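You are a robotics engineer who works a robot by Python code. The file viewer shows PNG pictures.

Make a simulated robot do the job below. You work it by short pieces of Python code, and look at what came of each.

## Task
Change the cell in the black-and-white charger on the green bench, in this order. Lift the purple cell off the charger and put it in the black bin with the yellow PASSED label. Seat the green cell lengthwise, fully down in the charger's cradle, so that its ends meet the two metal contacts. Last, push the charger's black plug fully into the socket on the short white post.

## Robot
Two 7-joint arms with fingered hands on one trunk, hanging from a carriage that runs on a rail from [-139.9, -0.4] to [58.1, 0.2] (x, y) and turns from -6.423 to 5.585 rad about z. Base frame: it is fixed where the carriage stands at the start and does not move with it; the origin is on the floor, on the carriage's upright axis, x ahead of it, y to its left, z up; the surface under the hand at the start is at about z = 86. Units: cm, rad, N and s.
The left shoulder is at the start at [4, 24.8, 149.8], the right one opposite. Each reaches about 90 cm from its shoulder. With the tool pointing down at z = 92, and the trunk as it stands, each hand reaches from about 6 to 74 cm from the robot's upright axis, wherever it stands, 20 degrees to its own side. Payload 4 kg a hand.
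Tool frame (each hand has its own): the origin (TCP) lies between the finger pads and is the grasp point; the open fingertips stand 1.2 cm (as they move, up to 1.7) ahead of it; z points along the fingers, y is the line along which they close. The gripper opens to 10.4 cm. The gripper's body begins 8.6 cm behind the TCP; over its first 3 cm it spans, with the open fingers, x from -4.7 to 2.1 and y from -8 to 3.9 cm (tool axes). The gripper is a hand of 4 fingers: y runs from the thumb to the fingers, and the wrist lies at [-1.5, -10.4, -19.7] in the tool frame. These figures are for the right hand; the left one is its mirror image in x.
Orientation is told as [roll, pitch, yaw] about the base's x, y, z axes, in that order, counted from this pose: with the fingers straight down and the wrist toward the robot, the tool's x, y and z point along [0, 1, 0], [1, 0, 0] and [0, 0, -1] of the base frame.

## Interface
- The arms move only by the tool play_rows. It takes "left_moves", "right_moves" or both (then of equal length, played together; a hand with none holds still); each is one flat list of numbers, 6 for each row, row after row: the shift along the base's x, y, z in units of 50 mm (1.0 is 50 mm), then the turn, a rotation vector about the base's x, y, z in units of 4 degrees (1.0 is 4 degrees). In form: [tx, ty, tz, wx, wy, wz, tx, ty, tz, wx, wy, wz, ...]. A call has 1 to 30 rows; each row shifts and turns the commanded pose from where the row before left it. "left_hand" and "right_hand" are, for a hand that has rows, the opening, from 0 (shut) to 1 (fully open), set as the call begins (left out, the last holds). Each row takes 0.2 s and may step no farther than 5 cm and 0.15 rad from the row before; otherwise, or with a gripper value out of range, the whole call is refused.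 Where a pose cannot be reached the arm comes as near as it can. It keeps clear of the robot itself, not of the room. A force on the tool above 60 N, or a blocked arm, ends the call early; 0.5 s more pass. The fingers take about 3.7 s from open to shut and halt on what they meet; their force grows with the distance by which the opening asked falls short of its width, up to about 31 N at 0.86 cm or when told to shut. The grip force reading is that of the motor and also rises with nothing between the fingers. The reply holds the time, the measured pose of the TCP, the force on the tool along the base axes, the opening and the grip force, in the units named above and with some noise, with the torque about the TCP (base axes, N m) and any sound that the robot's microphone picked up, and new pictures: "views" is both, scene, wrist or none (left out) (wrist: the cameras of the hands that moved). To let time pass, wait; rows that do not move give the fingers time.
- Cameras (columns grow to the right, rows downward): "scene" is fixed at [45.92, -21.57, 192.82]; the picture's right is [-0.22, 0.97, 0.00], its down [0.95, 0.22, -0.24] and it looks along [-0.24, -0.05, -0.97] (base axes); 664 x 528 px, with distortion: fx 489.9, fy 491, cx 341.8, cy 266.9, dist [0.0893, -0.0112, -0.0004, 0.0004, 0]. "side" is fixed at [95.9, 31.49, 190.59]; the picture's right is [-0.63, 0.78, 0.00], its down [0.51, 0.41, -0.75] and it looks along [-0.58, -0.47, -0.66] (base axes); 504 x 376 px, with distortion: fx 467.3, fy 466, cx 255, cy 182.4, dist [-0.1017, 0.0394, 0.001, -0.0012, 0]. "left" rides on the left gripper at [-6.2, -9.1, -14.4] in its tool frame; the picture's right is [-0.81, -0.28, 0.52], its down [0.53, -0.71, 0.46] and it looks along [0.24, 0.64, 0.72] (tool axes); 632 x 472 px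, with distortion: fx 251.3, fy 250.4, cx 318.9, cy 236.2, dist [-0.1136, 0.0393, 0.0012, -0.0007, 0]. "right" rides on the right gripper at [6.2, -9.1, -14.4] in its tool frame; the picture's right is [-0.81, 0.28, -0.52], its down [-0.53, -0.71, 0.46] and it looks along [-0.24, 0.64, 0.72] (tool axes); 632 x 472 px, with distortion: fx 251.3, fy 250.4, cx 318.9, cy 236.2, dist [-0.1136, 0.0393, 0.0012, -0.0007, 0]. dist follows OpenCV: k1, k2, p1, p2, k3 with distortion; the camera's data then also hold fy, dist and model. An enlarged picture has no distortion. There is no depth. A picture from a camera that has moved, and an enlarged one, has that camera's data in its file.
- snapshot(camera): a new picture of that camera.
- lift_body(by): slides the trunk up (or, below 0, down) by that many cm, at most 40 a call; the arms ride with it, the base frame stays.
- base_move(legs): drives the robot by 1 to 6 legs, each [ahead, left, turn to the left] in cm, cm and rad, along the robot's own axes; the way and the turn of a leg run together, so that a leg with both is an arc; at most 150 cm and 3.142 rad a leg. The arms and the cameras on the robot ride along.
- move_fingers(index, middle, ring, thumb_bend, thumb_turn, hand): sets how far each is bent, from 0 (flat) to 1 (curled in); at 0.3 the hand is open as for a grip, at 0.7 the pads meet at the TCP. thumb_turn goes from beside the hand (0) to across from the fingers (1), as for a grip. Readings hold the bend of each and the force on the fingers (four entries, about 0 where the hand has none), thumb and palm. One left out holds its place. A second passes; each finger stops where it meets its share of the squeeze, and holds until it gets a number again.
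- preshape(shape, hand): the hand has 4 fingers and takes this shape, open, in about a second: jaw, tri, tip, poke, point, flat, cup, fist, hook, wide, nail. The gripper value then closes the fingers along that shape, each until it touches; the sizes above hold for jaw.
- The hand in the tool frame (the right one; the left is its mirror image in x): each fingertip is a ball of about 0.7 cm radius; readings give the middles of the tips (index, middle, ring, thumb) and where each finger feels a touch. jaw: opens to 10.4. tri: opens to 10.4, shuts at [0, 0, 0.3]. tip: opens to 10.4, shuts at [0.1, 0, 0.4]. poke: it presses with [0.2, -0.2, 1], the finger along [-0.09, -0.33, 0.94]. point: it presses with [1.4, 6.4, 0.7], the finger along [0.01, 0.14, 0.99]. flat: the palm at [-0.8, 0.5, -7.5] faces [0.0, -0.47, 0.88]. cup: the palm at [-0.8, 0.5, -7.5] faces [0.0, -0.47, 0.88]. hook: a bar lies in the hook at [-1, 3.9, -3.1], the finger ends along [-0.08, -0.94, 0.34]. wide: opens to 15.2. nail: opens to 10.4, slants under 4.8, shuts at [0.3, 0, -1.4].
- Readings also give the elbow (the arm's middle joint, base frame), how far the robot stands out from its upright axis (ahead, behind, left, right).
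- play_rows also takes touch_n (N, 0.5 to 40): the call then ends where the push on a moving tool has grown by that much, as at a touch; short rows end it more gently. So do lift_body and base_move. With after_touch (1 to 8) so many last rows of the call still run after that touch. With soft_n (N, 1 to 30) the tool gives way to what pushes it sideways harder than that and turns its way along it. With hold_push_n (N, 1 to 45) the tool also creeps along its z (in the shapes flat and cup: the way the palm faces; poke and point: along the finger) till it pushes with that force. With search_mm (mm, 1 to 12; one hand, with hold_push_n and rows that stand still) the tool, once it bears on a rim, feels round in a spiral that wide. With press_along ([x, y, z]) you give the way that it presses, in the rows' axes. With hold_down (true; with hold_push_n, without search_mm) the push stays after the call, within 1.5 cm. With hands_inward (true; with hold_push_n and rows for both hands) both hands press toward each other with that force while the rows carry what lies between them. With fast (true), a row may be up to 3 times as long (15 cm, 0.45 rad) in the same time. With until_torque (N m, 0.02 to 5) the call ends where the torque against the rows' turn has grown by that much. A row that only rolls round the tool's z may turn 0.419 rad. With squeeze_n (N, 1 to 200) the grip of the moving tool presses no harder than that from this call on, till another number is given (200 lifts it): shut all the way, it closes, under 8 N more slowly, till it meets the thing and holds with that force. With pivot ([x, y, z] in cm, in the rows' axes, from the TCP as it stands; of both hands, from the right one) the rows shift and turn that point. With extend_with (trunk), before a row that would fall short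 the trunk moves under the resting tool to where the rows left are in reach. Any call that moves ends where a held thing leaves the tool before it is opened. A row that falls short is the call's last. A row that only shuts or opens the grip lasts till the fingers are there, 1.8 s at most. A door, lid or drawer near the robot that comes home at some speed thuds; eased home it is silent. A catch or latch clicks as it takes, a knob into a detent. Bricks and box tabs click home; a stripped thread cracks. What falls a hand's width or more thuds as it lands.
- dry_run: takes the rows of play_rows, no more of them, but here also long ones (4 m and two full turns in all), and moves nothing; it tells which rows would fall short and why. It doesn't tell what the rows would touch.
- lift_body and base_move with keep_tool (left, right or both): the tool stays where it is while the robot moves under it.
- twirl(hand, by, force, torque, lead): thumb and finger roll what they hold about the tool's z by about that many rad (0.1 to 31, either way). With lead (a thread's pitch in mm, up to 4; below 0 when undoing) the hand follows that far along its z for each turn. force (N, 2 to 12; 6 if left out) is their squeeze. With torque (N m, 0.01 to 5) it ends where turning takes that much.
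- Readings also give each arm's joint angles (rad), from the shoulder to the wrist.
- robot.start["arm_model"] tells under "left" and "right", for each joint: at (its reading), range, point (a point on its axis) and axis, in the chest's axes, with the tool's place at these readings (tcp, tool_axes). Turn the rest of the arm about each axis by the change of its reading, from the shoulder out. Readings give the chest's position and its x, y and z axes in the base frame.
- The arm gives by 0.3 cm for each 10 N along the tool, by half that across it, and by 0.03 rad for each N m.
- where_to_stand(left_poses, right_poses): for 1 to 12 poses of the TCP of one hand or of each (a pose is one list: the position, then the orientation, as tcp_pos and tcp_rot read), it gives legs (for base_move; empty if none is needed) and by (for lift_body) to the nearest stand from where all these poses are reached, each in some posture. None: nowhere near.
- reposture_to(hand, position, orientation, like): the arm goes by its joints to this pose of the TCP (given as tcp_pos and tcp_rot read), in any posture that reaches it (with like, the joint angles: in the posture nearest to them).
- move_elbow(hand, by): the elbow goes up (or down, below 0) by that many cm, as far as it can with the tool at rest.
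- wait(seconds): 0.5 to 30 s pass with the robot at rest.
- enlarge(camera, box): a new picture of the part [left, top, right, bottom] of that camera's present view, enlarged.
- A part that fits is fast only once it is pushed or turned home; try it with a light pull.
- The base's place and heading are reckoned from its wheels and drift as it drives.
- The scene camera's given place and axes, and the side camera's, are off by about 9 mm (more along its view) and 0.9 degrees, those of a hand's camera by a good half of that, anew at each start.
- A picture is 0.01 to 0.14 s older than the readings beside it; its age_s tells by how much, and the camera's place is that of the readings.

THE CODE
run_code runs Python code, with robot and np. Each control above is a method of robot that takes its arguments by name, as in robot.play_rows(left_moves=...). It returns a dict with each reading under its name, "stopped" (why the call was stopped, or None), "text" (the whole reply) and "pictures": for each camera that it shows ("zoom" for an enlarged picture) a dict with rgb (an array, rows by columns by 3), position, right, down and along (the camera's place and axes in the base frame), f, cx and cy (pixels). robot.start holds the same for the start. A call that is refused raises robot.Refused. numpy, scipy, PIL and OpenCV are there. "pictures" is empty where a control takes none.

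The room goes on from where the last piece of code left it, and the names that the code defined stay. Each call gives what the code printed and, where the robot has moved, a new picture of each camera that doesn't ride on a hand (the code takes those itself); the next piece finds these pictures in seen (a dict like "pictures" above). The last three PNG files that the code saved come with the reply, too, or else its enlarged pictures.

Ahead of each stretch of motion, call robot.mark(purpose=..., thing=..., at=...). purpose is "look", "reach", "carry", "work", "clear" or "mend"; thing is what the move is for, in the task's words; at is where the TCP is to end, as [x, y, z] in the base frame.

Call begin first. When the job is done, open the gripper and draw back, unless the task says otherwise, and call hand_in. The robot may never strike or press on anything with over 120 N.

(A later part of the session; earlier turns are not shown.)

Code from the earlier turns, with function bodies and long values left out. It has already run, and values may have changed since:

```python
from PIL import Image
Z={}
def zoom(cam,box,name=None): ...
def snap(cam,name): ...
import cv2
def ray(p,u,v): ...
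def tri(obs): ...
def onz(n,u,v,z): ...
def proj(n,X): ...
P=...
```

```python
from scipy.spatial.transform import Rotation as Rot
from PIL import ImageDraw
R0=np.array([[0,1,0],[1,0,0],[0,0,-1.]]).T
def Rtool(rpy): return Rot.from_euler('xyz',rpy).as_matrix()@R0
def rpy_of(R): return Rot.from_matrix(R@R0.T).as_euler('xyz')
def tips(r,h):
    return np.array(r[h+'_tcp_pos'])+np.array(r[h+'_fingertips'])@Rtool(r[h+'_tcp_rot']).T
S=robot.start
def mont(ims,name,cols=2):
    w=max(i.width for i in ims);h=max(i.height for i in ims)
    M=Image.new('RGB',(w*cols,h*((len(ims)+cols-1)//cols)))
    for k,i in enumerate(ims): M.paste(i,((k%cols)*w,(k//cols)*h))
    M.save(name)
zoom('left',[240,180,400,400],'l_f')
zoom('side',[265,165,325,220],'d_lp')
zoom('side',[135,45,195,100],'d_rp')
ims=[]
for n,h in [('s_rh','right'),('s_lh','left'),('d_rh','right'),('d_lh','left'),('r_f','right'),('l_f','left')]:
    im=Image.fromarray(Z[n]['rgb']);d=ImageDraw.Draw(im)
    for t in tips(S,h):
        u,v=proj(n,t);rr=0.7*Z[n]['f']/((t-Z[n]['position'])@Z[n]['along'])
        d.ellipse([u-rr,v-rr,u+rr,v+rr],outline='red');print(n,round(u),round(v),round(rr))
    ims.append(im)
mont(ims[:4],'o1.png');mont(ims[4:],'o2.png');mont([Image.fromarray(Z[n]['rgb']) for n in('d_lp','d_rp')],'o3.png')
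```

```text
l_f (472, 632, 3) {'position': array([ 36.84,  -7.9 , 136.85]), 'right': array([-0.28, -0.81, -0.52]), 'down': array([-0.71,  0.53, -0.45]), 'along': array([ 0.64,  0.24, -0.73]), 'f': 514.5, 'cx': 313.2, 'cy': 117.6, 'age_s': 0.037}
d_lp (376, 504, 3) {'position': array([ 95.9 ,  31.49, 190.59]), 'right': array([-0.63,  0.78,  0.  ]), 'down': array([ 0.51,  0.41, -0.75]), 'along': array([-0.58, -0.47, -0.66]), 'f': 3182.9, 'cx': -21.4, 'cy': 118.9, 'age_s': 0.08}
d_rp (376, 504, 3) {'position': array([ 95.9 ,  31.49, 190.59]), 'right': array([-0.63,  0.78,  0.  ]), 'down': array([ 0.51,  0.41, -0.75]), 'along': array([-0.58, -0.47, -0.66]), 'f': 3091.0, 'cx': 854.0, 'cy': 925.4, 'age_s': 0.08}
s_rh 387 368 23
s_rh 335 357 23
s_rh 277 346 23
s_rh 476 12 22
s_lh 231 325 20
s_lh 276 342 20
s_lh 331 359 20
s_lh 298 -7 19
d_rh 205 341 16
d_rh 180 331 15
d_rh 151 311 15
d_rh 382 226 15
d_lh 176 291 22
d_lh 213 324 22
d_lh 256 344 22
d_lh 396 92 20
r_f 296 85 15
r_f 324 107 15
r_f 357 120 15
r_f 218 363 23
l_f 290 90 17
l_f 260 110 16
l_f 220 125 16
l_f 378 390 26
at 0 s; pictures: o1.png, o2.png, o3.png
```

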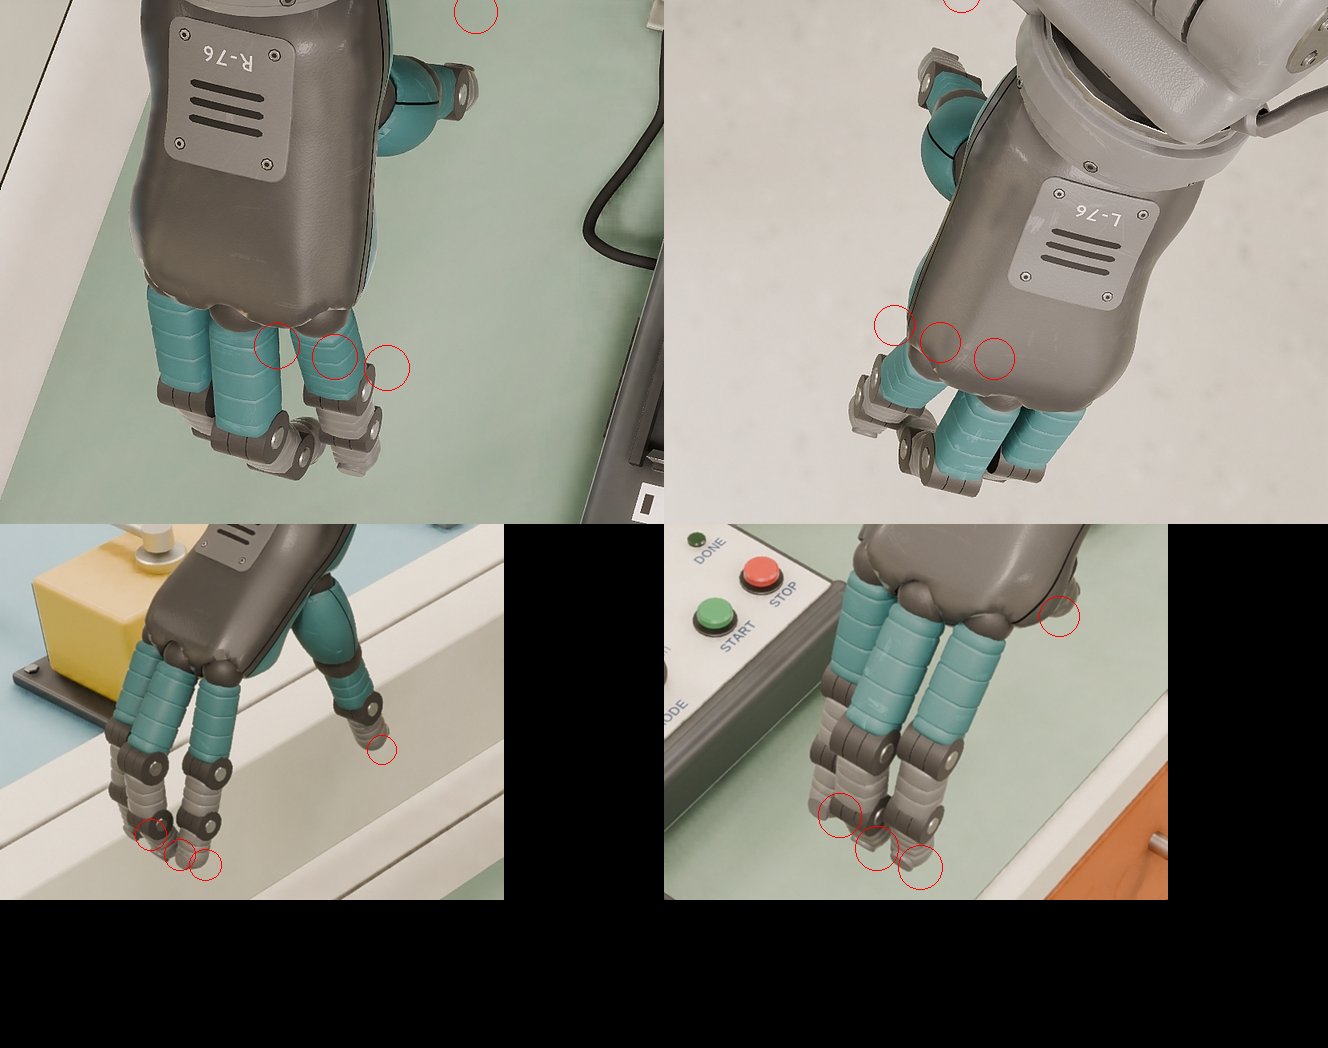

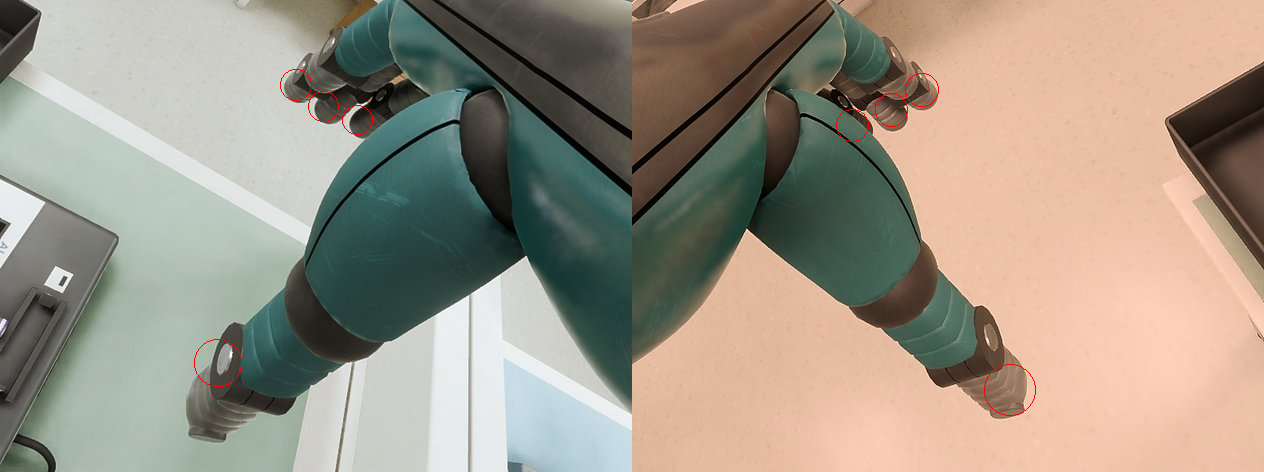

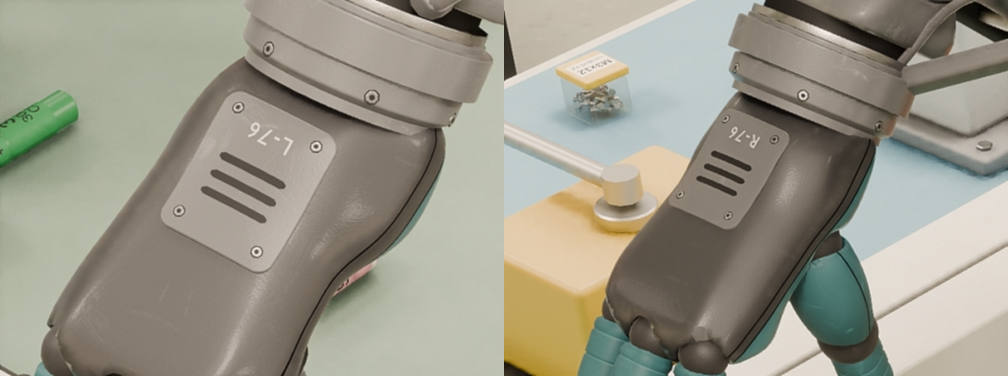

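```python
from scipy.optimize import least_squares
CAM={'s':0,'d':1,'r':2,'l':3}
C=np.zeros((4,6))
def corr(n,Cc=None):
    Cc=C if Cc is None else Cc
    p=dict(Z[n]);c=Cc[CAM[n[0]]]
    M=np.array([p['right'],p['down'],p['along']]).T
    U,_,Vt=np.linalg.svd(M);M=U@Vt
    p['position']=p['position']+M@c[:3]
    M=M@Rot.from_rotvec(np.radians(c[3:])).as_matrix()
    p['right'],p['down'],p['along']=M.T
    return p
def cproj(n,X): return proj(corr(n),X)
def cray(n,u,v): return ray(corr(n),u,v)
def ctri(obs):
    A=np.zeros((3,3));b=np.zeros(3);R=[]
    for n,u,v in obs:
        o,d=cray(n,u,v);M=np.eye(3)-np.outer(d,d);A+=M;b+=M@o;R.append((o,M))
    X=np.linalg.solve(A,b)
    return X,[round(float(np.linalg.norm(M@(X-o))),2) for o,M in R]
def conz(n,u,v,z,ax=2):
    o,d=cray(n,u,v);return o+d*(z-o[ax])/d[ax]
P['bin1'].append(('l_bin',451,291));P['bin2'].append(('l_bin',226,391));P['bin3'].append(('l_bin',39,147));P['bin4'].append(('l_bin',193,59))
P['matcorner'].append(('l_bin',71,248))
P['benchcorner']=[('s_bin',447,441),('d_bin',278,346),('l_bin',34,229)]
# points fixed to the hands, tool coordinates (right hand), unknown
HP={'sc1':[('s_rh',184,34,'right',S),('d_rp',222,118,'right',S),('s_lh',479,214,'left',S),('d_lp',316,146,'left',S)],
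'sc2':[('s_rh',274,55,'right',S),('d_rp',270,139,'right',S),('s_lh',395,193,'left',S),('d_lp',238,107,'left',S)],
'sc3':[('s_rh',179,143,'right',S),('d_rp',176,194,'right',S),('s_lh',444,296,'left',S),('d_lp',256,252,'left',S)],
'sc4':[('s_rh',267,164,'right',S),('d_rp',224,215,'right',S),('s_lh',362,276,'left',S),('d_lp',179,211,'left',S)]}
TR=tips(S,'right');TL=tips(S,'left')
KN=[('d_rh',192,329,TR[0],.2),('d_rh',371,210,TR[3],.2),('d_lh',248,327,TL[2],.2),('s_rh',358,455,TR[0],.2),('s_rh',456,88,TR[3],.25),('s_lh',205,412,TL[0],.2),('s_lh',275,72,TL[3],.2),
('r_f',298,88,TR[0],.15),('r_f',329,110,TR[1],.15),('r_f',363,123,TR[2],.15),('r_f',211,410,TR[3],.2),('l_f',289,93,TL[0],.15),('l_f',261,114,TL[1],.15),('l_f',371,391,TL[3],.2)]
loose={'pur+','pur-','gr+','gr-','plugtop','plugcord','posttop1','posttop2','railA1','railB1','railA2','railB2','bin1','bin2','bin3','bin4','benchcorner'}
def BA(show=True):
    global C,X,XH
    keys=[k for k in P if len(P[k])>1];hk=list(HP)
    names={o[0] for k in keys for o in P[k]}|{o[0] for k in hk for o in HP[k]}|{o[0] for o in KN}
    x0=np.r_[C.ravel(),np.array([ctri(P[k])[0] for k in keys]).ravel(),np.tile([-1,-1,-12.],len(hk))]
    def res(x):
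        Cc=x[:24].reshape(4,6);Xs=x[24:].reshape(-1,3);r=[]
        cs={n:corr(n,Cc) for n in names}
        def e(n,u,v,Xp,s,px=1.0):
            p=cs[n];dep=(Xp-p['position'])@p['along'];k=dep/p['f']
            return (proj(p,Xp)-[u,v])*k/np.hypot(s,px*k)
        for k,Xp in zip(keys,Xs):
            for n,u,v in P[k]: r+=list(e(n,u,v,Xp,.2 if k in loose else .04))
        for k,Xp in zip(hk,Xs[len(keys):]):
            for n,u,v,h,rd in HP[k]:
                q=Xp*[1 if h=='right' else -1,1,1]
                r+=list(e(n,u,v,np.array(rd[h+'_tcp_pos'])+Rtool(rd[h+'_tcp_rot'])@q,.06))
        for n,u,v,Xp,s in KN: r+=list(e(n,u,v,Xp,s))
        r+=list((Cc/np.array([[.9,.9,1.8,.9,.9,.9]]*2+[[.55,.55,1.1,.55,.55,.55]]*2)).ravel())
        return np.array(r)
    s=least_squares(res,x0,loss='soft_l1',f_scale=2.5)
    C=s.x[:24].reshape(4,6);Xs=s.x[24:].reshape(-1,3)
    sd=np.sqrt(np.diag(np.linalg.inv(s.jac.T@s.jac)))
    X=dict(zip(keys,Xs));XH=dict(zip(hk,Xs[len(keys):]))
    print('cost',s.cost,len(s.fun));print(C);print(sd[:24].reshape(4,6))
    if show:
        for i,k in enumerate(keys): print(k,X[k],sd[24+3*i:27+3*i],ctri(P[k])[1])
        print(XH)
BA()
```

```text
cost 18.025013380659523 274
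[[ 0.27 -1.01 -0.04  1.41  0.4  -0.47]
 [ 0.41  0.23  0.39 -0.29 -0.04  0.54]
 [ 0.06 -0.36  1.55 -0.52 -0.19  0.25]
 [-0.04 -0.09 -0.76  0.36  0.24 -0.57]]
[[0.25 0.38 0.23 0.29 0.22 0.08]
 [0.37 0.41 0.4  0.24 0.2  0.17]
 [0.15 0.14 0.2  0.3  0.29 0.24]
 [0.17 0.18 0.28 0.36 0.33 0.34]]
plus [ 26.83 -41.68  91.1 ] [0.2  0.2  0.36] [0.02, 0.01, 0.01]
minus [ 37.87 -41.95  91.16] [0.19 0.19 0.32] [0.01, 0.01, 0.01]
stop [ 23.03 -29.59  92.01] [0.2  0.16 0.37] [0.02, 0.01, 0.02]
start [ 26.69 -29.59  91.87] [0.2  0.16 0.36] [0.02, 0.03, 0.05]
done [ 23.01 -33.96  91.53] [0.21 0.17 0.38] [0.05, 0.01, 0.04]
mode [ 32.76 -29.31  93.2 ] [0.18 0.15 0.31] [0.05, 0.01, 0.03]
disp_a [ 27.77 -35.17  91.43] [0.19 0.17 0.35] [0.03, 0.09, 0.06]
disp_b [ 27.78 -32.06  91.58] [0.19 0.16 0.34] [0.01, 0.02, 0.01]
disp_c [ 40.29 -35.17  91.4 ] [0.19 0.17 0.33] [0.03, 0.01, 0.04]
disp_d [ 40.29 -32.16  91.32] [0.18 0.16 0.33] [0.09, 0.08, 0.03]
wh_a [ 21.03 -36.7   91.26] [0.22 0.19 0.4 ] [0.03, 0.09, 0.06]
wh_c [ 43.44 -36.77  90.77] [0.19 0.17 0.33] [0.03, 0.03, 0.01]
bin1 [ 42.48 -24.7   93.42] [0.2  0.18 0.39] [0.11, 0.11, 0.04, 0.17]
bin2 [ 42.44 -13.24  93.73] [0.19 0.16 0.39] [0.15, 0.06, 0.06, 0.1]
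bin3 [ 60.92 -13.2   93.52] [0.21 0.17 0.38] [0.08, 0.04, 0.02, 0.09]
bin4 [ 61.   -24.72  93.58] [0.22 0.18 0.37] [0.15, 0.08, 0.05, 0.12]
railA1 [ 28.31 -42.93  92.24] [0.24 0.31 1.28] [0.05, 0.05]
railB1 [ 28.23 -40.15  91.78] [0.23 0.24 0.48] [0.02, 0.05, 0.05]
railA2 [ 36.21 -42.91  91.88] [0.22 0.24 0.44] [0.02, 0.02, 0.03]
railB2 [ 36.21 -40.11  91.82] [0.22 0.23 0.44] [0.03, 0.02, 0.02]
pur+ [ 32.25 -39.7   91.95] [0.22 0.23 0.46] [0.07, 0.02, 0.05]
pur- [ 32.18 -33.44  91.95] [0.22 0.2  0.44] [0.02, 0.01, 0.02]
gr+ [  8.01 -39.5   87.2 ] [0.42 0.34 0.7 ] [0.03, 0.03]
gr- [  1.71 -38.59  86.91] [0.47 0.34 0.73] [0.05, 0.05]
hole1 [  8.27 -42.93  98.68] [0.26 0.23 0.43] [0.01, 0.01]
hole2 [  6.34 -42.95  98.63] [0.27 0.23 0.44] [0.01, 0.01]
plugtop [ 14.08 -39.97  90.57] [0.37 0.32 0.64] [0.0, 0.0]
plugcord [ 17.19 -41.13  89.88] [0.36 0.33 0.64] [0.06, 0.06]
bolt [ 13.1  -46.92  86.67] [0.29 0.28 0.49] [0.01, 0.01]
posttop1 [  2.65 -49.56 103.89] [0.45 0.39 0.63] [0.03, 0.03]
posttop2 [ 11.96 -49.74 103.45] [0.38 0.37 0.59] [0.0, 0.0]
base_c [  0.93 -43.96  86.42] [0.35 0.29 0.55] [0.0, 0.0]
matcorner [ 56.17 -11.53  86.14] [0.21 0.15 0.36] [0.03, 0.04, 0.03]
benchcorner [ 59.   -10.05  85.85] [0.24 0.19 0.47] [0.13, 0.15, 0.02]
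{'sc1': array([ -2.51,  -2.55, -13.32]), 'sc2': array([ -0.08,  -2.55, -13.31]), 'sc3': array([ -2.51,  -0.07, -11.47]), 'sc4': array([ -0.08,  -0.07, -11.47])}
at 0 s; pictures: none, as the robot has not moved
```

```python
def zoom(cam,box,name):
    r=robot.enlarge(camera=cam,box=[int(round(b)) for b in box])
    p=r['pictures']['zoom'];Z[name]=p
    Image.fromarray(p['rgb']).save(name+'.png')
    return p
def crop(n,box,k,name=None,gamma=1.0,pts=None,grid=0):
    a=(255*(Z[n]['rgb']/255.)**gamma).astype(np.uint8)
    im=Image.fromarray(a).crop(box).resize(((box[2]-box[0])*k,(box[3]-box[1])*k),Image.BICUBIC)
    d=ImageDraw.Draw(im)
    if grid:
        for u in range((box[0]//grid+1)*grid,box[2],grid):
            d.text(((u-box[0]+.5)*k,0),str(u),fill='yellow')
            for v in range((box[1]//grid+1)*grid,box[3],grid):
                x,y=(u-box[0]+.5)*k,(v-box[1]+.5)*k;d.ellipse([x-1,y-1,x+1,y+1],fill='cyan')
        for v in range((box[1]//grid+1)*grid,box[3],grid): d.text((0,(v-box[1]+.5)*k),str(v),fill='yellow')
    if pts is not None:
        for q in pts:
            u,v=cproj(n,q);x,y=(u-box[0]+.5)*k,(v-box[1]+.5)*k;d.ellipse([x-2,y-2,x+2,y+2],fill='red')
    if name: im.save(name)
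    return im
zoom('scene',[250,190,330,275],'s_pl')
crop('s_pl',(100,0,560,480),2,'c1.png',.7,grid=40)
crop('d_pl',(40,140,280,340),4,'c2.png',.7,grid=20)
print(conz('d_pl',185,306,86.0))
for n,u,v,z in [('s_post',215,342,86.3),('s_post',306,362,86.3),('s_post',361,173,86.3),('s_post',282,228,103.7),('s_post',322,62,103.7),('s_ch',224,32,91),('s_ch',530,100,91),('s_ch',113,410,91),('s_ch',432,490,91)]: print(conz(n,u,v,z))
Z['s0']=S['pictures']['scene'];Z['d0']=S['pictures']['side']
print('pink',conz('s0',376,224,86.9))
print('orange',ctri([('s0',366,117),('d0',318,140)]),conz('s0',368,134,86),conz('s0',255,110,86),conz('d0',257,132,86))
print('back',conz('s0',77,401,86),conz('d0',70,228,86))
```

```text
[ 14.16 -39.56  86.  ]
[ 13.77 -49.75  86.3 ]
[ 13.71 -44.01  86.3 ]
[  0.89 -43.98  86.3 ]
[ 12.02 -43.51 103.7 ]
[  2.34 -44.01 103.7 ]
[ 20.62 -44.57  91.  ]
[ 20.44 -25.29  91.  ]
[ 44.02 -44.59  91.  ]
[ 44.13 -25.54  91.  ]
pink [  4.18 -22.07  86.9 ]
orange (array([-14.25, -29.65,  98.8 ]), [0.47, 0.47]) [-18.39 -28.93  86.  ] [-18.13 -57.33  86.  ] [-18.96 -59.65  86.  ]
back [ 55.96 -73.58  86.  ] [ 55.99 -73.67  86.  ]
at 0 s; pictures: s_pl.png, c1.png, c2.png
```

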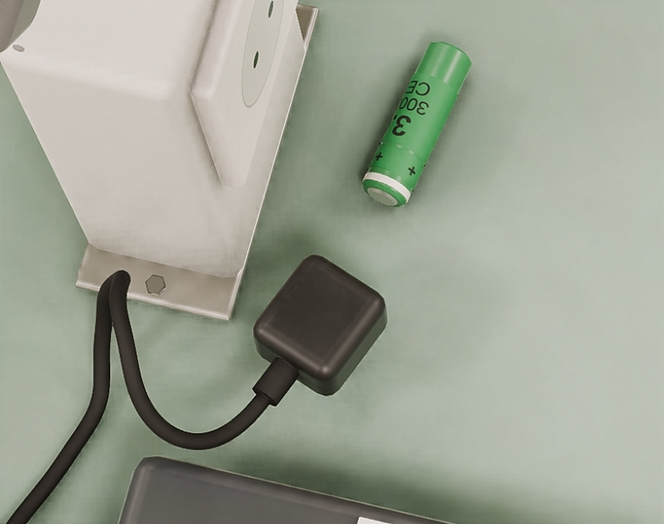

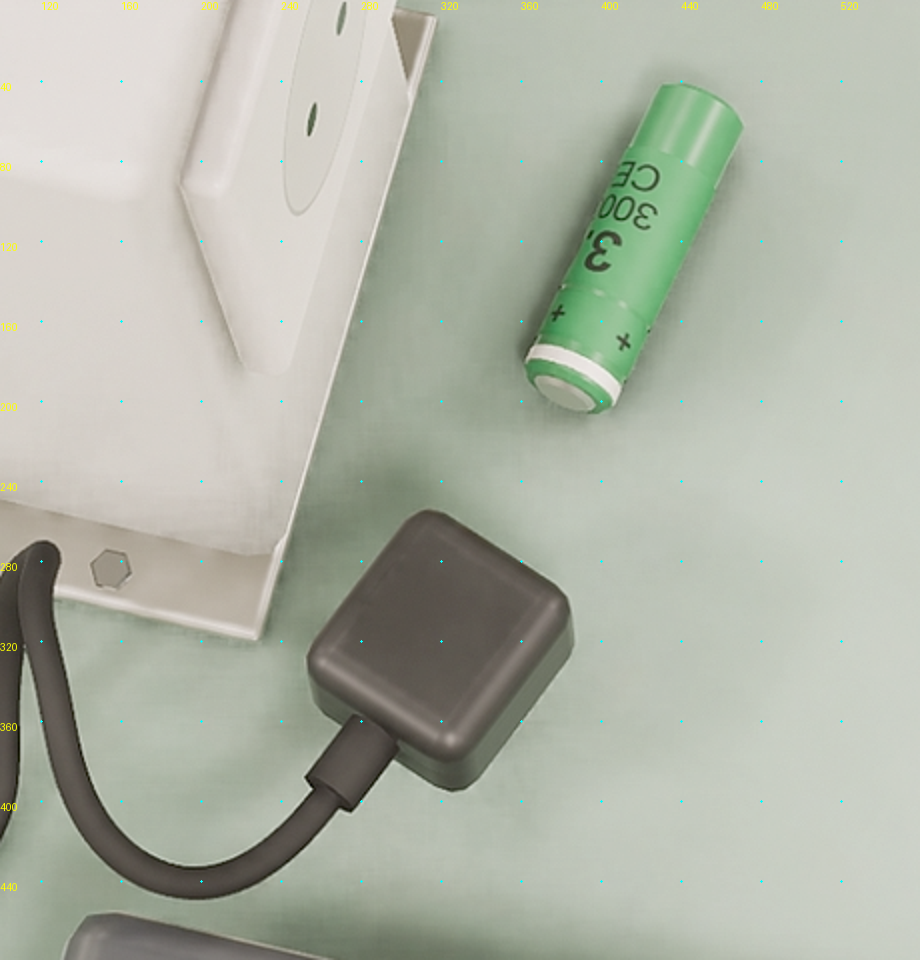

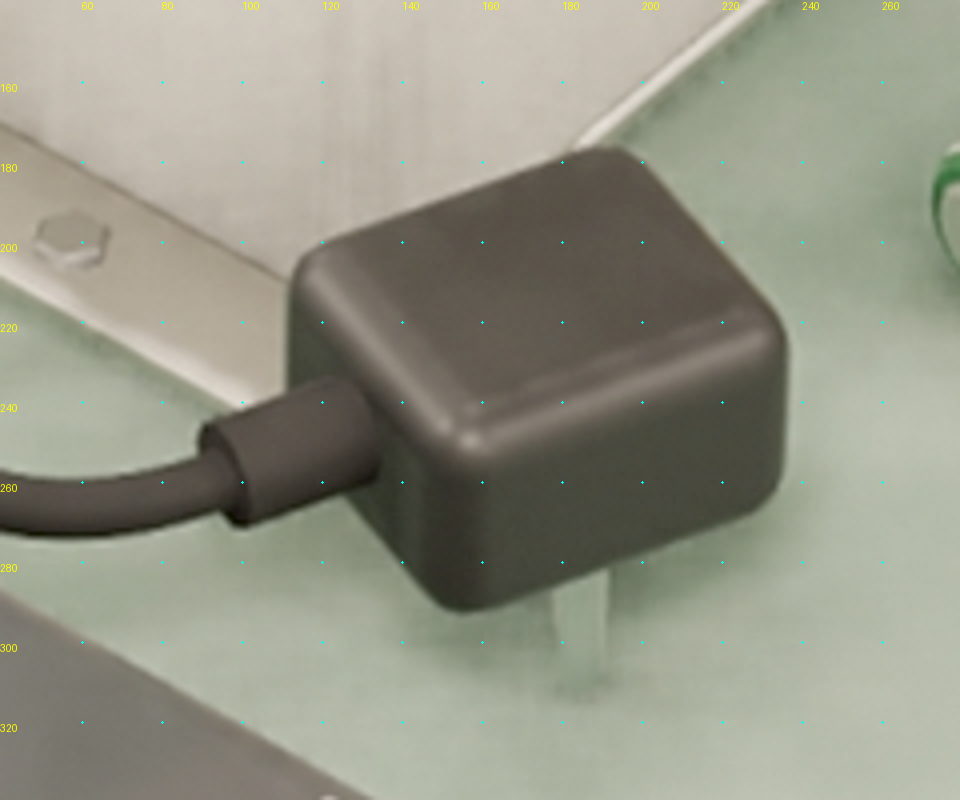

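```python
from scipy.spatial.transform import Slerp, RotationSpline
from scipy.interpolate import CubicSpline, PchipInterpolator
def Rz(d): return Rot.from_euler('z',d,degrees=True).as_matrix()
def Rx(d): return Rot.from_euler('x',d,degrees=True).as_matrix()
def Ry(d): return Rot.from_euler('y',d,degrees=True).as_matrix()
cmd={'right':[np.array(S['right_tcp_pos']),Rtool([0,0,0])],'left':[np.array(S['left_tcp_pos']),Rtool([0,0,0])]}
def path(start,wps,vmax=4.0,wmax=0.135,nmin=3,ramp=3):
    """smooth path through waypoints -> list of poses, one for each row"""
    Ps=np.array([start[0]]+[w[0] for w in wps],float);Rs=Rot.from_matrix(np.array([start[1]]+[w[1] for w in wps]))
    seg=np.maximum(np.maximum(np.linalg.norm(np.diff(Ps,axis=0),axis=1)/vmax,(Rs[1:]*Rs[:-1].inv()).magnitude()/wmax),1e-3)
    t=np.r_[0,np.cumsum(seg)]
    fp=PchipInterpolator(t,Ps);fr=Slerp(t,Rs)
    tt=np.linspace(0,t[-1],800);tt[-1]=t[-1];pp=fp(tt);rr=fr(tt)
    ds=np.maximum(np.linalg.norm(np.diff(pp,axis=0),axis=1)/vmax,(rr[1:]*rr[:-1].inv()).magnitude()/wmax)+1e-9
    s=np.r_[0,np.cumsum(ds)]
    n=nmin
    while True:
        k=np.arange(n);v=np.minimum(1,np.minimum((k+.7)/ramp,(n-1-k+.5)/ramp))
        if v.sum()>=s[-1]: break
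        n+=1
    q=np.clip(np.interp(np.cumsum(v)/v.sum()*s[-1],s,tt),0,t[-1])
    return [(fp(a),fr(a).as_matrix()) for a in q]
def rows(start,poses):
    out=[];p,R=start
    for p2,R2 in poses:
        out+=list((np.array(p2)-p)/5)+list(Rot.from_matrix(R2@R.T).as_rotvec(degrees=True)/4);p,R=np.array(p2),R2
    return [float(a) for a in out]
def show(r,h='right'):
    print('stopped',r['stopped'],'t',r.get('clock'))
    for k in ['tcp_pos','tcp_rot','contact_force','torque','grip_width','grip_force','bend','finger forces','fingertips','joint angles','elbow']: print(' ',k,r.get(h+'_'+k))
    for k in r:
        if not k.startswith(('left_','right_')) and k not in('pictures','text','stopped','clock','chest axes','stands out','robot x, y, heading','trunk travel left (down, up)'): print(' ',k,r[k])
        if k.startswith(h+'_') and k not in S: print(' ',k,r[k])
LOG=[]
def go(wps,h='right',hand=None,vmax=4.0,wmax=.135,nmin=3,ramp=3,still=0,**kw):
    global last
    poses=path(cmd[h],wps,vmax,wmax,nmin,ramp);poses+=[poses[-1]]*still
    for i in range(0,len(poses),30):
        ch=poses[i:i+30];a={h+'_moves':rows(cmd[h],ch)}
        if hand is not None and i==0: a[h+'_hand']=hand
        last=robot.play_rows(**a,**kw);LOG.append(last)
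        if last['stopped']:
            cmd[h]=[np.array(last[h+'_tcp_pos']),Rtool(last[h+'_tcp_rot'])];break
        cmd[h]=[np.array(ch[-1][0]),ch[-1][1]]
    return last
def dry(wps,h='right'):
    r=robot.dry_run(**{h+'_moves':rows(cmd[h],wps)});print(r['text'][:1200]);return r
Rins=np.array([[0,0,-1],[1,0,0],[0,-1,0.]]).T
dry([([32.2,-36.3,100],R0),([32.2,-36.3,92.3],R0),([32.2,-36.3,100],R0),([50,-18,100],R0),([50,-18,87.8],R0),([50,-18,102],R0),([25,-25,106],Rz(-50)@R0),([5,-35,96],Rz(-98)@R0),([4.85,-39,87.2],Rz(-98)@R0)])
dry([([25,-25,106],Rz(-50)@R0),([4.85,-39,87.2],Rz(-98)@R0),([12,-33,101],Rz(-90)@R0),([26,-35,102],R0),([32.2,-41.5,98],Rz(90)@R0),([32.2,-41.5,92.3],Rz(90)@R0)])
dry([([25,-25,106],Rz(-50)@R0),([14,-40,89.5],Rz(-110)@R0),([13,-36,97],Rz(-110)@R0),([7.3,-36,98.6],Rins),([7.3,-41.5,98.6],Rins)])
```

```text
every row is in reach
right fingertips at the last pose, as now bent (base frame): [[4.6, -44.8, 86.8], [2.9, -44.7, 86.7], [1.3, -44.4, 87.1], [5.7, -33.1, 86.9]]
right hand would fall short: row 1, 2, 3, 4 (row 1: joint 4 at its end (1 is at the shoulder); short by 26.7 cm and 0.768 rad; another posture of the arm reaches the last pose; with extend_with the robot looks for a place from which the rows are in reach)
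right fingertips at the last pose, as now bent (base frame): [[31.6, -35.7, 91.9], [33.3, -35.6, 91.8], [35.0, -35.6, 92.2], [32.2, -47.4, 92.0]]
right hand would fall short: row 1, 2, 3, 4, 5 (row 1: joint 4 at its end (1 is at the shoulder); short by 26.7 cm and 0.768 rad; another posture of the arm reaches the last pose; with extend_with the robot looks for a place from which the rows are in reach)
right fingertips at the last pose, as now bent (base frame): [[13.1, -41.8, 97.9], [13.2, -41.9, 99.6], [13.2, -41.5, 101.3], [1.4, -41.7, 98.5]]
at 0 s; pictures: scene, side
```

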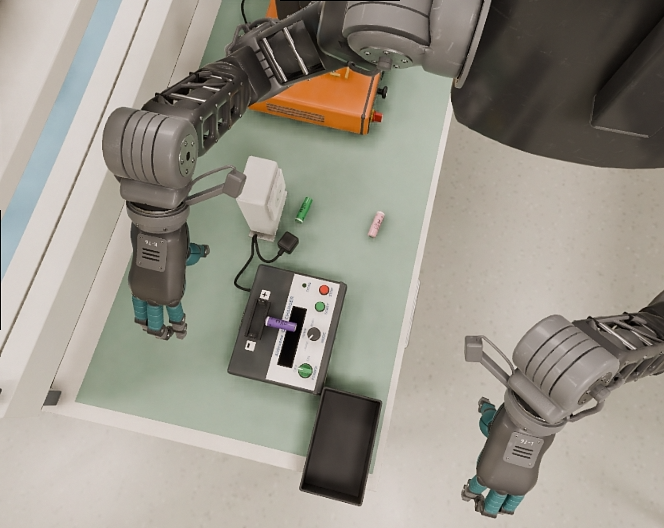

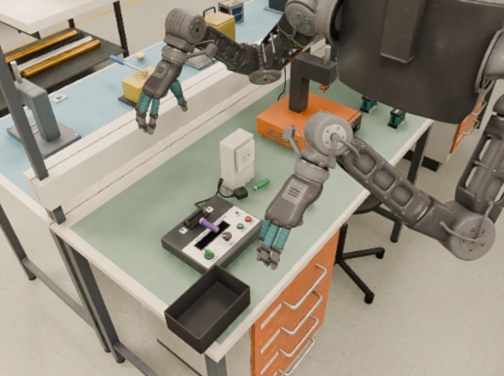

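```python
AM=S['arm_model']
def fk(h,q,chest=(0.16,0.13,149.77),head=0.):
    m=AM[h];R=np.eye(3);t=np.zeros(3);pts=[];axs=[]
    for i in range(7):
        a=np.array(m['axis'][i]);p=np.array(m['point'][i])
        pts.append(R@p+t);axs.append(R@a)
        Ri=Rot.from_rotvec(a*(q[i]-m['at'][i])).as_matrix()
        t=R@(p-Ri@p)+t;R=R@Ri
    H=Rz(np.degrees(head));c=np.array(chest)
    return H@(R@np.array(m['tcp'])+t)+c,H@R@np.array(m['tool_axes']).T,np.array(pts)@H.T+c,np.array(axs)@H.T
def ik(h,q,p,R,chest=(0.16,0.13,149.77),head=0.):
    rg=np.array(AM[h]['range']);mid=rg.mean(1);hw=(rg[:,1]-rg[:,0])/2;q=np.array(q,float)
    for it in range(25):
        pp,RR,pts,axs=fk(h,q,chest,head)
        e=np.r_[(np.array(p)-pp)/30,Rot.from_matrix(R@RR.T).as_rotvec()]
        J=np.r_[np.cross(axs,pp-pts).T/30,axs.T];Jp=J.T@np.linalg.inv(J@J.T+1e-4*np.eye(6))
        dq=Jp@e+(np.eye(7)-Jp@J)@(-0.03*((q-mid)/hw)**3)*(it<15)
        q=np.clip(q+np.clip(dq,-.3,.3),rg[:,0],rg[:,1])
    return q,np.linalg.norm(e),pts
def simq(h,q,start,wps,**kw):
    for w in wps:
        for p,R in path(start,[w]): q,e,pts=ik(h,q,p,R,**kw)
        print(np.array(w[0]),'q',q,'err %.3f'%e,'elbow',pts[3],'wrist',pts[5]);start=w
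    return q
W=[([32.2,-36.3,92.3],R0),([50,-18,87.8],R0),([25,-25,101],Rz(-50)@R0),([4.85,-39,87.2],Rz(-98)@R0),([12,-33,99],Rz(-90)@R0),([26,-35,100],R0),([32.2,-41.5,92.3],Rz(90)@R0),([26,-35,100],R0),([14,-40,89.5],Rz(-110)@R0),([7.3,-41.5,98.6],Rins)]
simq('right',S['right_joint angles'],cmd['right'],W)
dry([([32,-36,98],R0),([4.85,-39,87.2],Rz(-98)@R0),([12,-33,99],Rz(-90)@R0),([26,-35,100],R0),([32.2,-41.5,98],Rz(90)@R0),([32.2,-41.5,92.3],Rz(90)@R0)])
dry([([32,-36,98],R0),([14,-40,89.5],Rz(-110)@R0),([13,-36,97],Rz(-110)@R0),([7.3,-36,98.6],Rins),([7.3,-41.5,98.6],Rins)])
zoom('side',[240,30,400,170],'d_or')
```

```text
[ 32.2 -36.3  92.3] q [-0.62  0.27  0.2   1.93  0.42 -0.7  -0.14] err 0.000 elbow [-11.62 -33.79 122.74] wrist [ 21.76 -37.8  112.03]
[ 50.  -18.   87.8] q [-0.01  0.14 -0.29  1.42 -0.11 -0.76  0.39] err 0.000 elbow [  6.84 -28.19 117.48] wrist [ 39.56 -19.5  107.53]
[ 25 -25 101] q [-0.75  0.24 -0.31  2.33 -0.67 -1.37  1.33] err 0.000 elbow [-15.28 -31.39 124.48] wrist [ 17.14 -17.97 120.73]
[  4.85 -39.    87.2 ] q [-1.02  0.06  0.07  1.95 -0.62 -1.13  2.04] err 0.000 elbow [-21.74 -26.74 130.1 ] wrist [  4.82 -28.46 106.93]
[ 12 -33  99] q [-1.05  0.05 -0.09  2.35 -0.7  -1.42  1.81] err 0.000 elbow [-22.41 -26.19 130.95] wrist [ 10.5  -22.56 118.73]
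[ 26 -35 100] q [-1.06  0.93  0.11  2.27 -0.01 -0.61  0.95] err 0.000 elbow [-11.07 -50.93 137.84] wrist [ 15.56 -36.5  119.73]
[ 32.2 -41.5  92.3] q [ 0.43  1.25 -1.27  1.43 -0.91  0.82  1.13] err 0.000 elbow [ 10.42 -54.6  138.41] wrist [ 33.7  -51.94 112.03]
[ 26 -35 100] q [-0.26  1.56 -0.95  2.27 -0.42 -0.75  1.87] err 0.000 elbow [  5.13 -57.1  146.41] wrist [ 15.56 -36.5  119.73]
[ 14.  -40.   89.5] q [-0.62  0.81 -0.44  1.97  0.03 -1.63  2.68] err 0.000 elbow [ -7.02 -47.32 129.14] wrist [ 16.16 -29.68 109.23]
[  7.3 -41.5  98.6] q [-0.82  0.52 -0.61  1.66 -1.58 -1.76  0.85] err 0.000 elbow [-15.47 -39.22 128.19] wrist [ -3.14 -21.77 100.1 ]
every row is in reach
right fingertips at the last pose, as now bent (base frame): [[31.6, -35.7, 91.9], [33.3, -35.6, 91.8], [35.0, -35.6, 92.2], [32.2, -47.4, 92.0]]
every row is in reach
right fingertips at the last pose, as now bent (base frame): [[13.1, -41.8, 97.9], [13.2, -41.9, 99.6], [13.2, -41.5, 101.3], [1.4, -41.7, 98.5]]
at 0 s; pictures: scene, side, d_or.png
```

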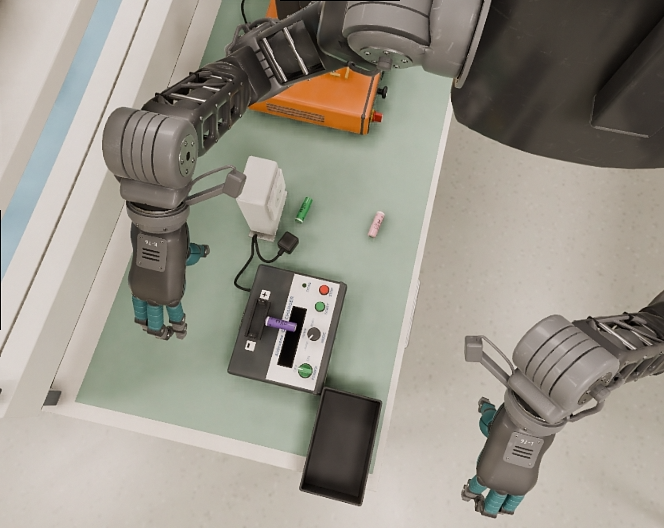

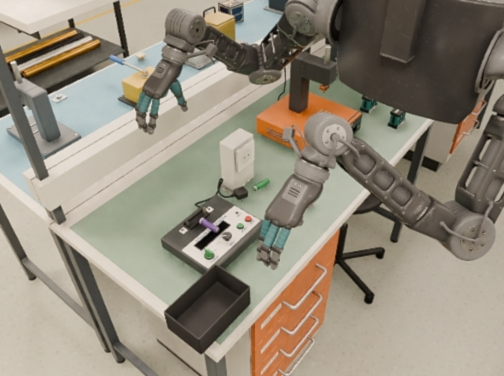

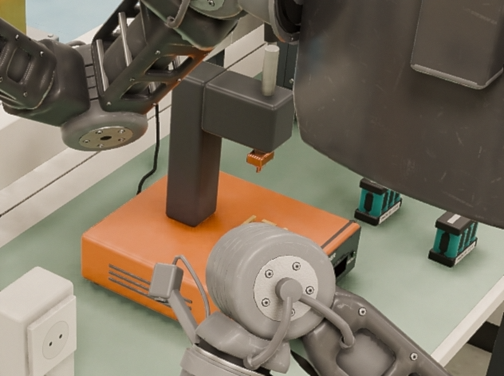

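```python
for u,v in [(272,45),(290,95),(205,70),(190,215)]: print(conz('d_or',u,v,-29.5,0))
robot.mark(purpose='reach',thing='purple cell',at=[32.2,-36.4,92.3])
r=robot.preshape(shape='tri',hand='right');show(r)
r=go([([32.2,-36.4,97.5],R0)],hand=0.38);show(r);RA=r
snap('right','r1')
```

```text
[-29.5  -38.28 123.97]
[-29.5  -35.03 118.33]
[-29.5  -47.69 117.86]
[-29.5  -48.6   95.54]
stopped None t 0.9
  tcp_pos [34.98, -44.59, 126.91]
  tcp_rot [0.001, -0.001, -0.001]
  contact_force [-0.4, -0.5, -1.2]
  torque [-0.02, -0.01, 0.0]
  grip_width 10.22
  grip_force 0.1
  bend [0.31, 0.3, 0.92, 0.3, 0.97]
  finger forces [0.1, 0.0, 0.0, 0.0, 0.1, 0.0]
  fingertips [[0.91, 5.77, 0.29], [-0.87, 5.92, 0.31], [-2.51, -0.67, -4.97], [-0.04, -5.94, 0.24]]
  joint angles [-0.389, 0.602, 0.785, 2.421, 0.949, -1.621, 0.04]
  elbow [-3.39, -44.75, 125.58]
  chest position [0.16, 0.13, 149.77]
stopped None t 3.6
  tcp_pos [32.18, -36.44, 97.47]
  tcp_rot [0.001, -0.001, -0.001]
  contact_force [-0.2, 0.6, 0.3]
  torque [0.01, 0.0, -0.02]
  grip_width 3.91
  grip_force 0.1
  bend [0.55, 0.55, 0.95, 0.55, 1.0]
  finger forces [0.1, 0.0, 0.1, 0.0, 0.0, 0.0]
  fingertips [[0.77, 2.55, 0.37], [-0.89, 2.62, 0.28], [-2.48, -0.82, -5.57], [0.03, -2.67, 0.33]]
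  joint angles [-0.656, 0.246, 0.257, 2.087, 0.426, -0.838, -0.127]
  elbow [-12.64, -33.38, 123.26]
  right joints allow a turn about the tool's z of [0.524, -3.84]
  chest position [0.16, 0.12, 149.82]
at 4 s; pictures: scene, side, r1.png
```

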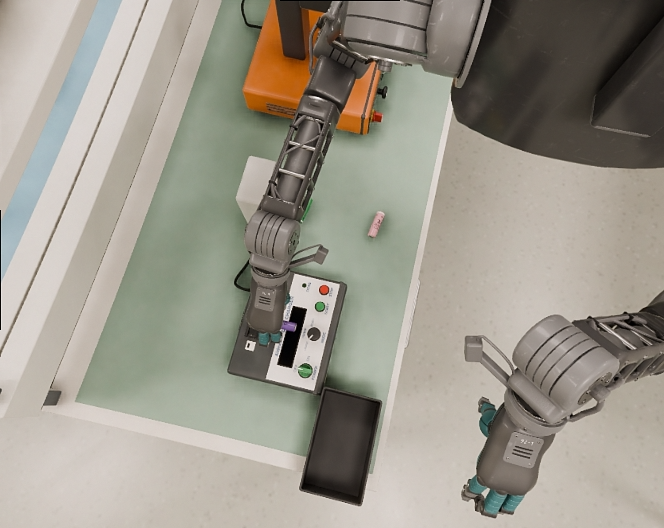

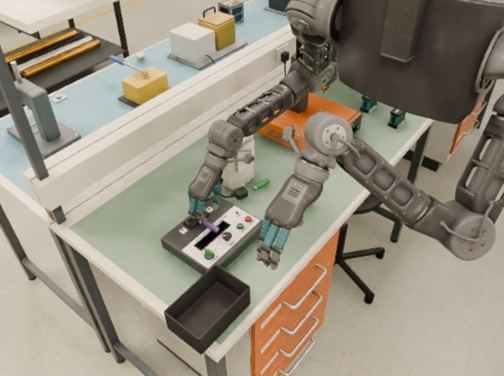

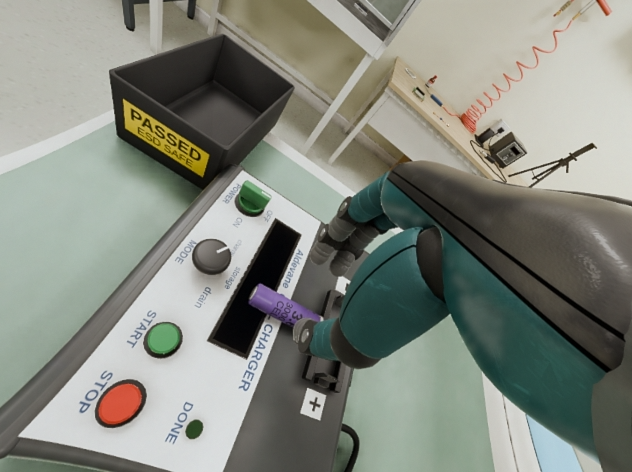

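```python
zoom('right',[190,200,370,440],'r1a')
zoom('right',[70,280,280,460],'r1b')
zoom('scene',[225,275,305,355],'s1')
zoom('side',[175,165,245,235],'d1')
pts=list(X.values())+list(tips(RA,'right'))+[np.array(RA['right_tcp_pos'])+Rtool(RA['right_tcp_rot'])@q for q in XH.values()]
crop('r1a',(80,0,560,472),2,'c1.png',.7,pts=pts,grid=40)
crop('r1b',(0,0,632,472),2,'c2.png',.8,pts=pts,grid=40)
mont([crop('s1',(100,0,600,524),2,None,.7,pts=pts,grid=40),crop('d1',(80,0,420,376),3,None,.7,pts=pts,grid=40)],'c3.png')
```

```text
at 4 s; pictures: d1.png, c1.png, c2.png
```

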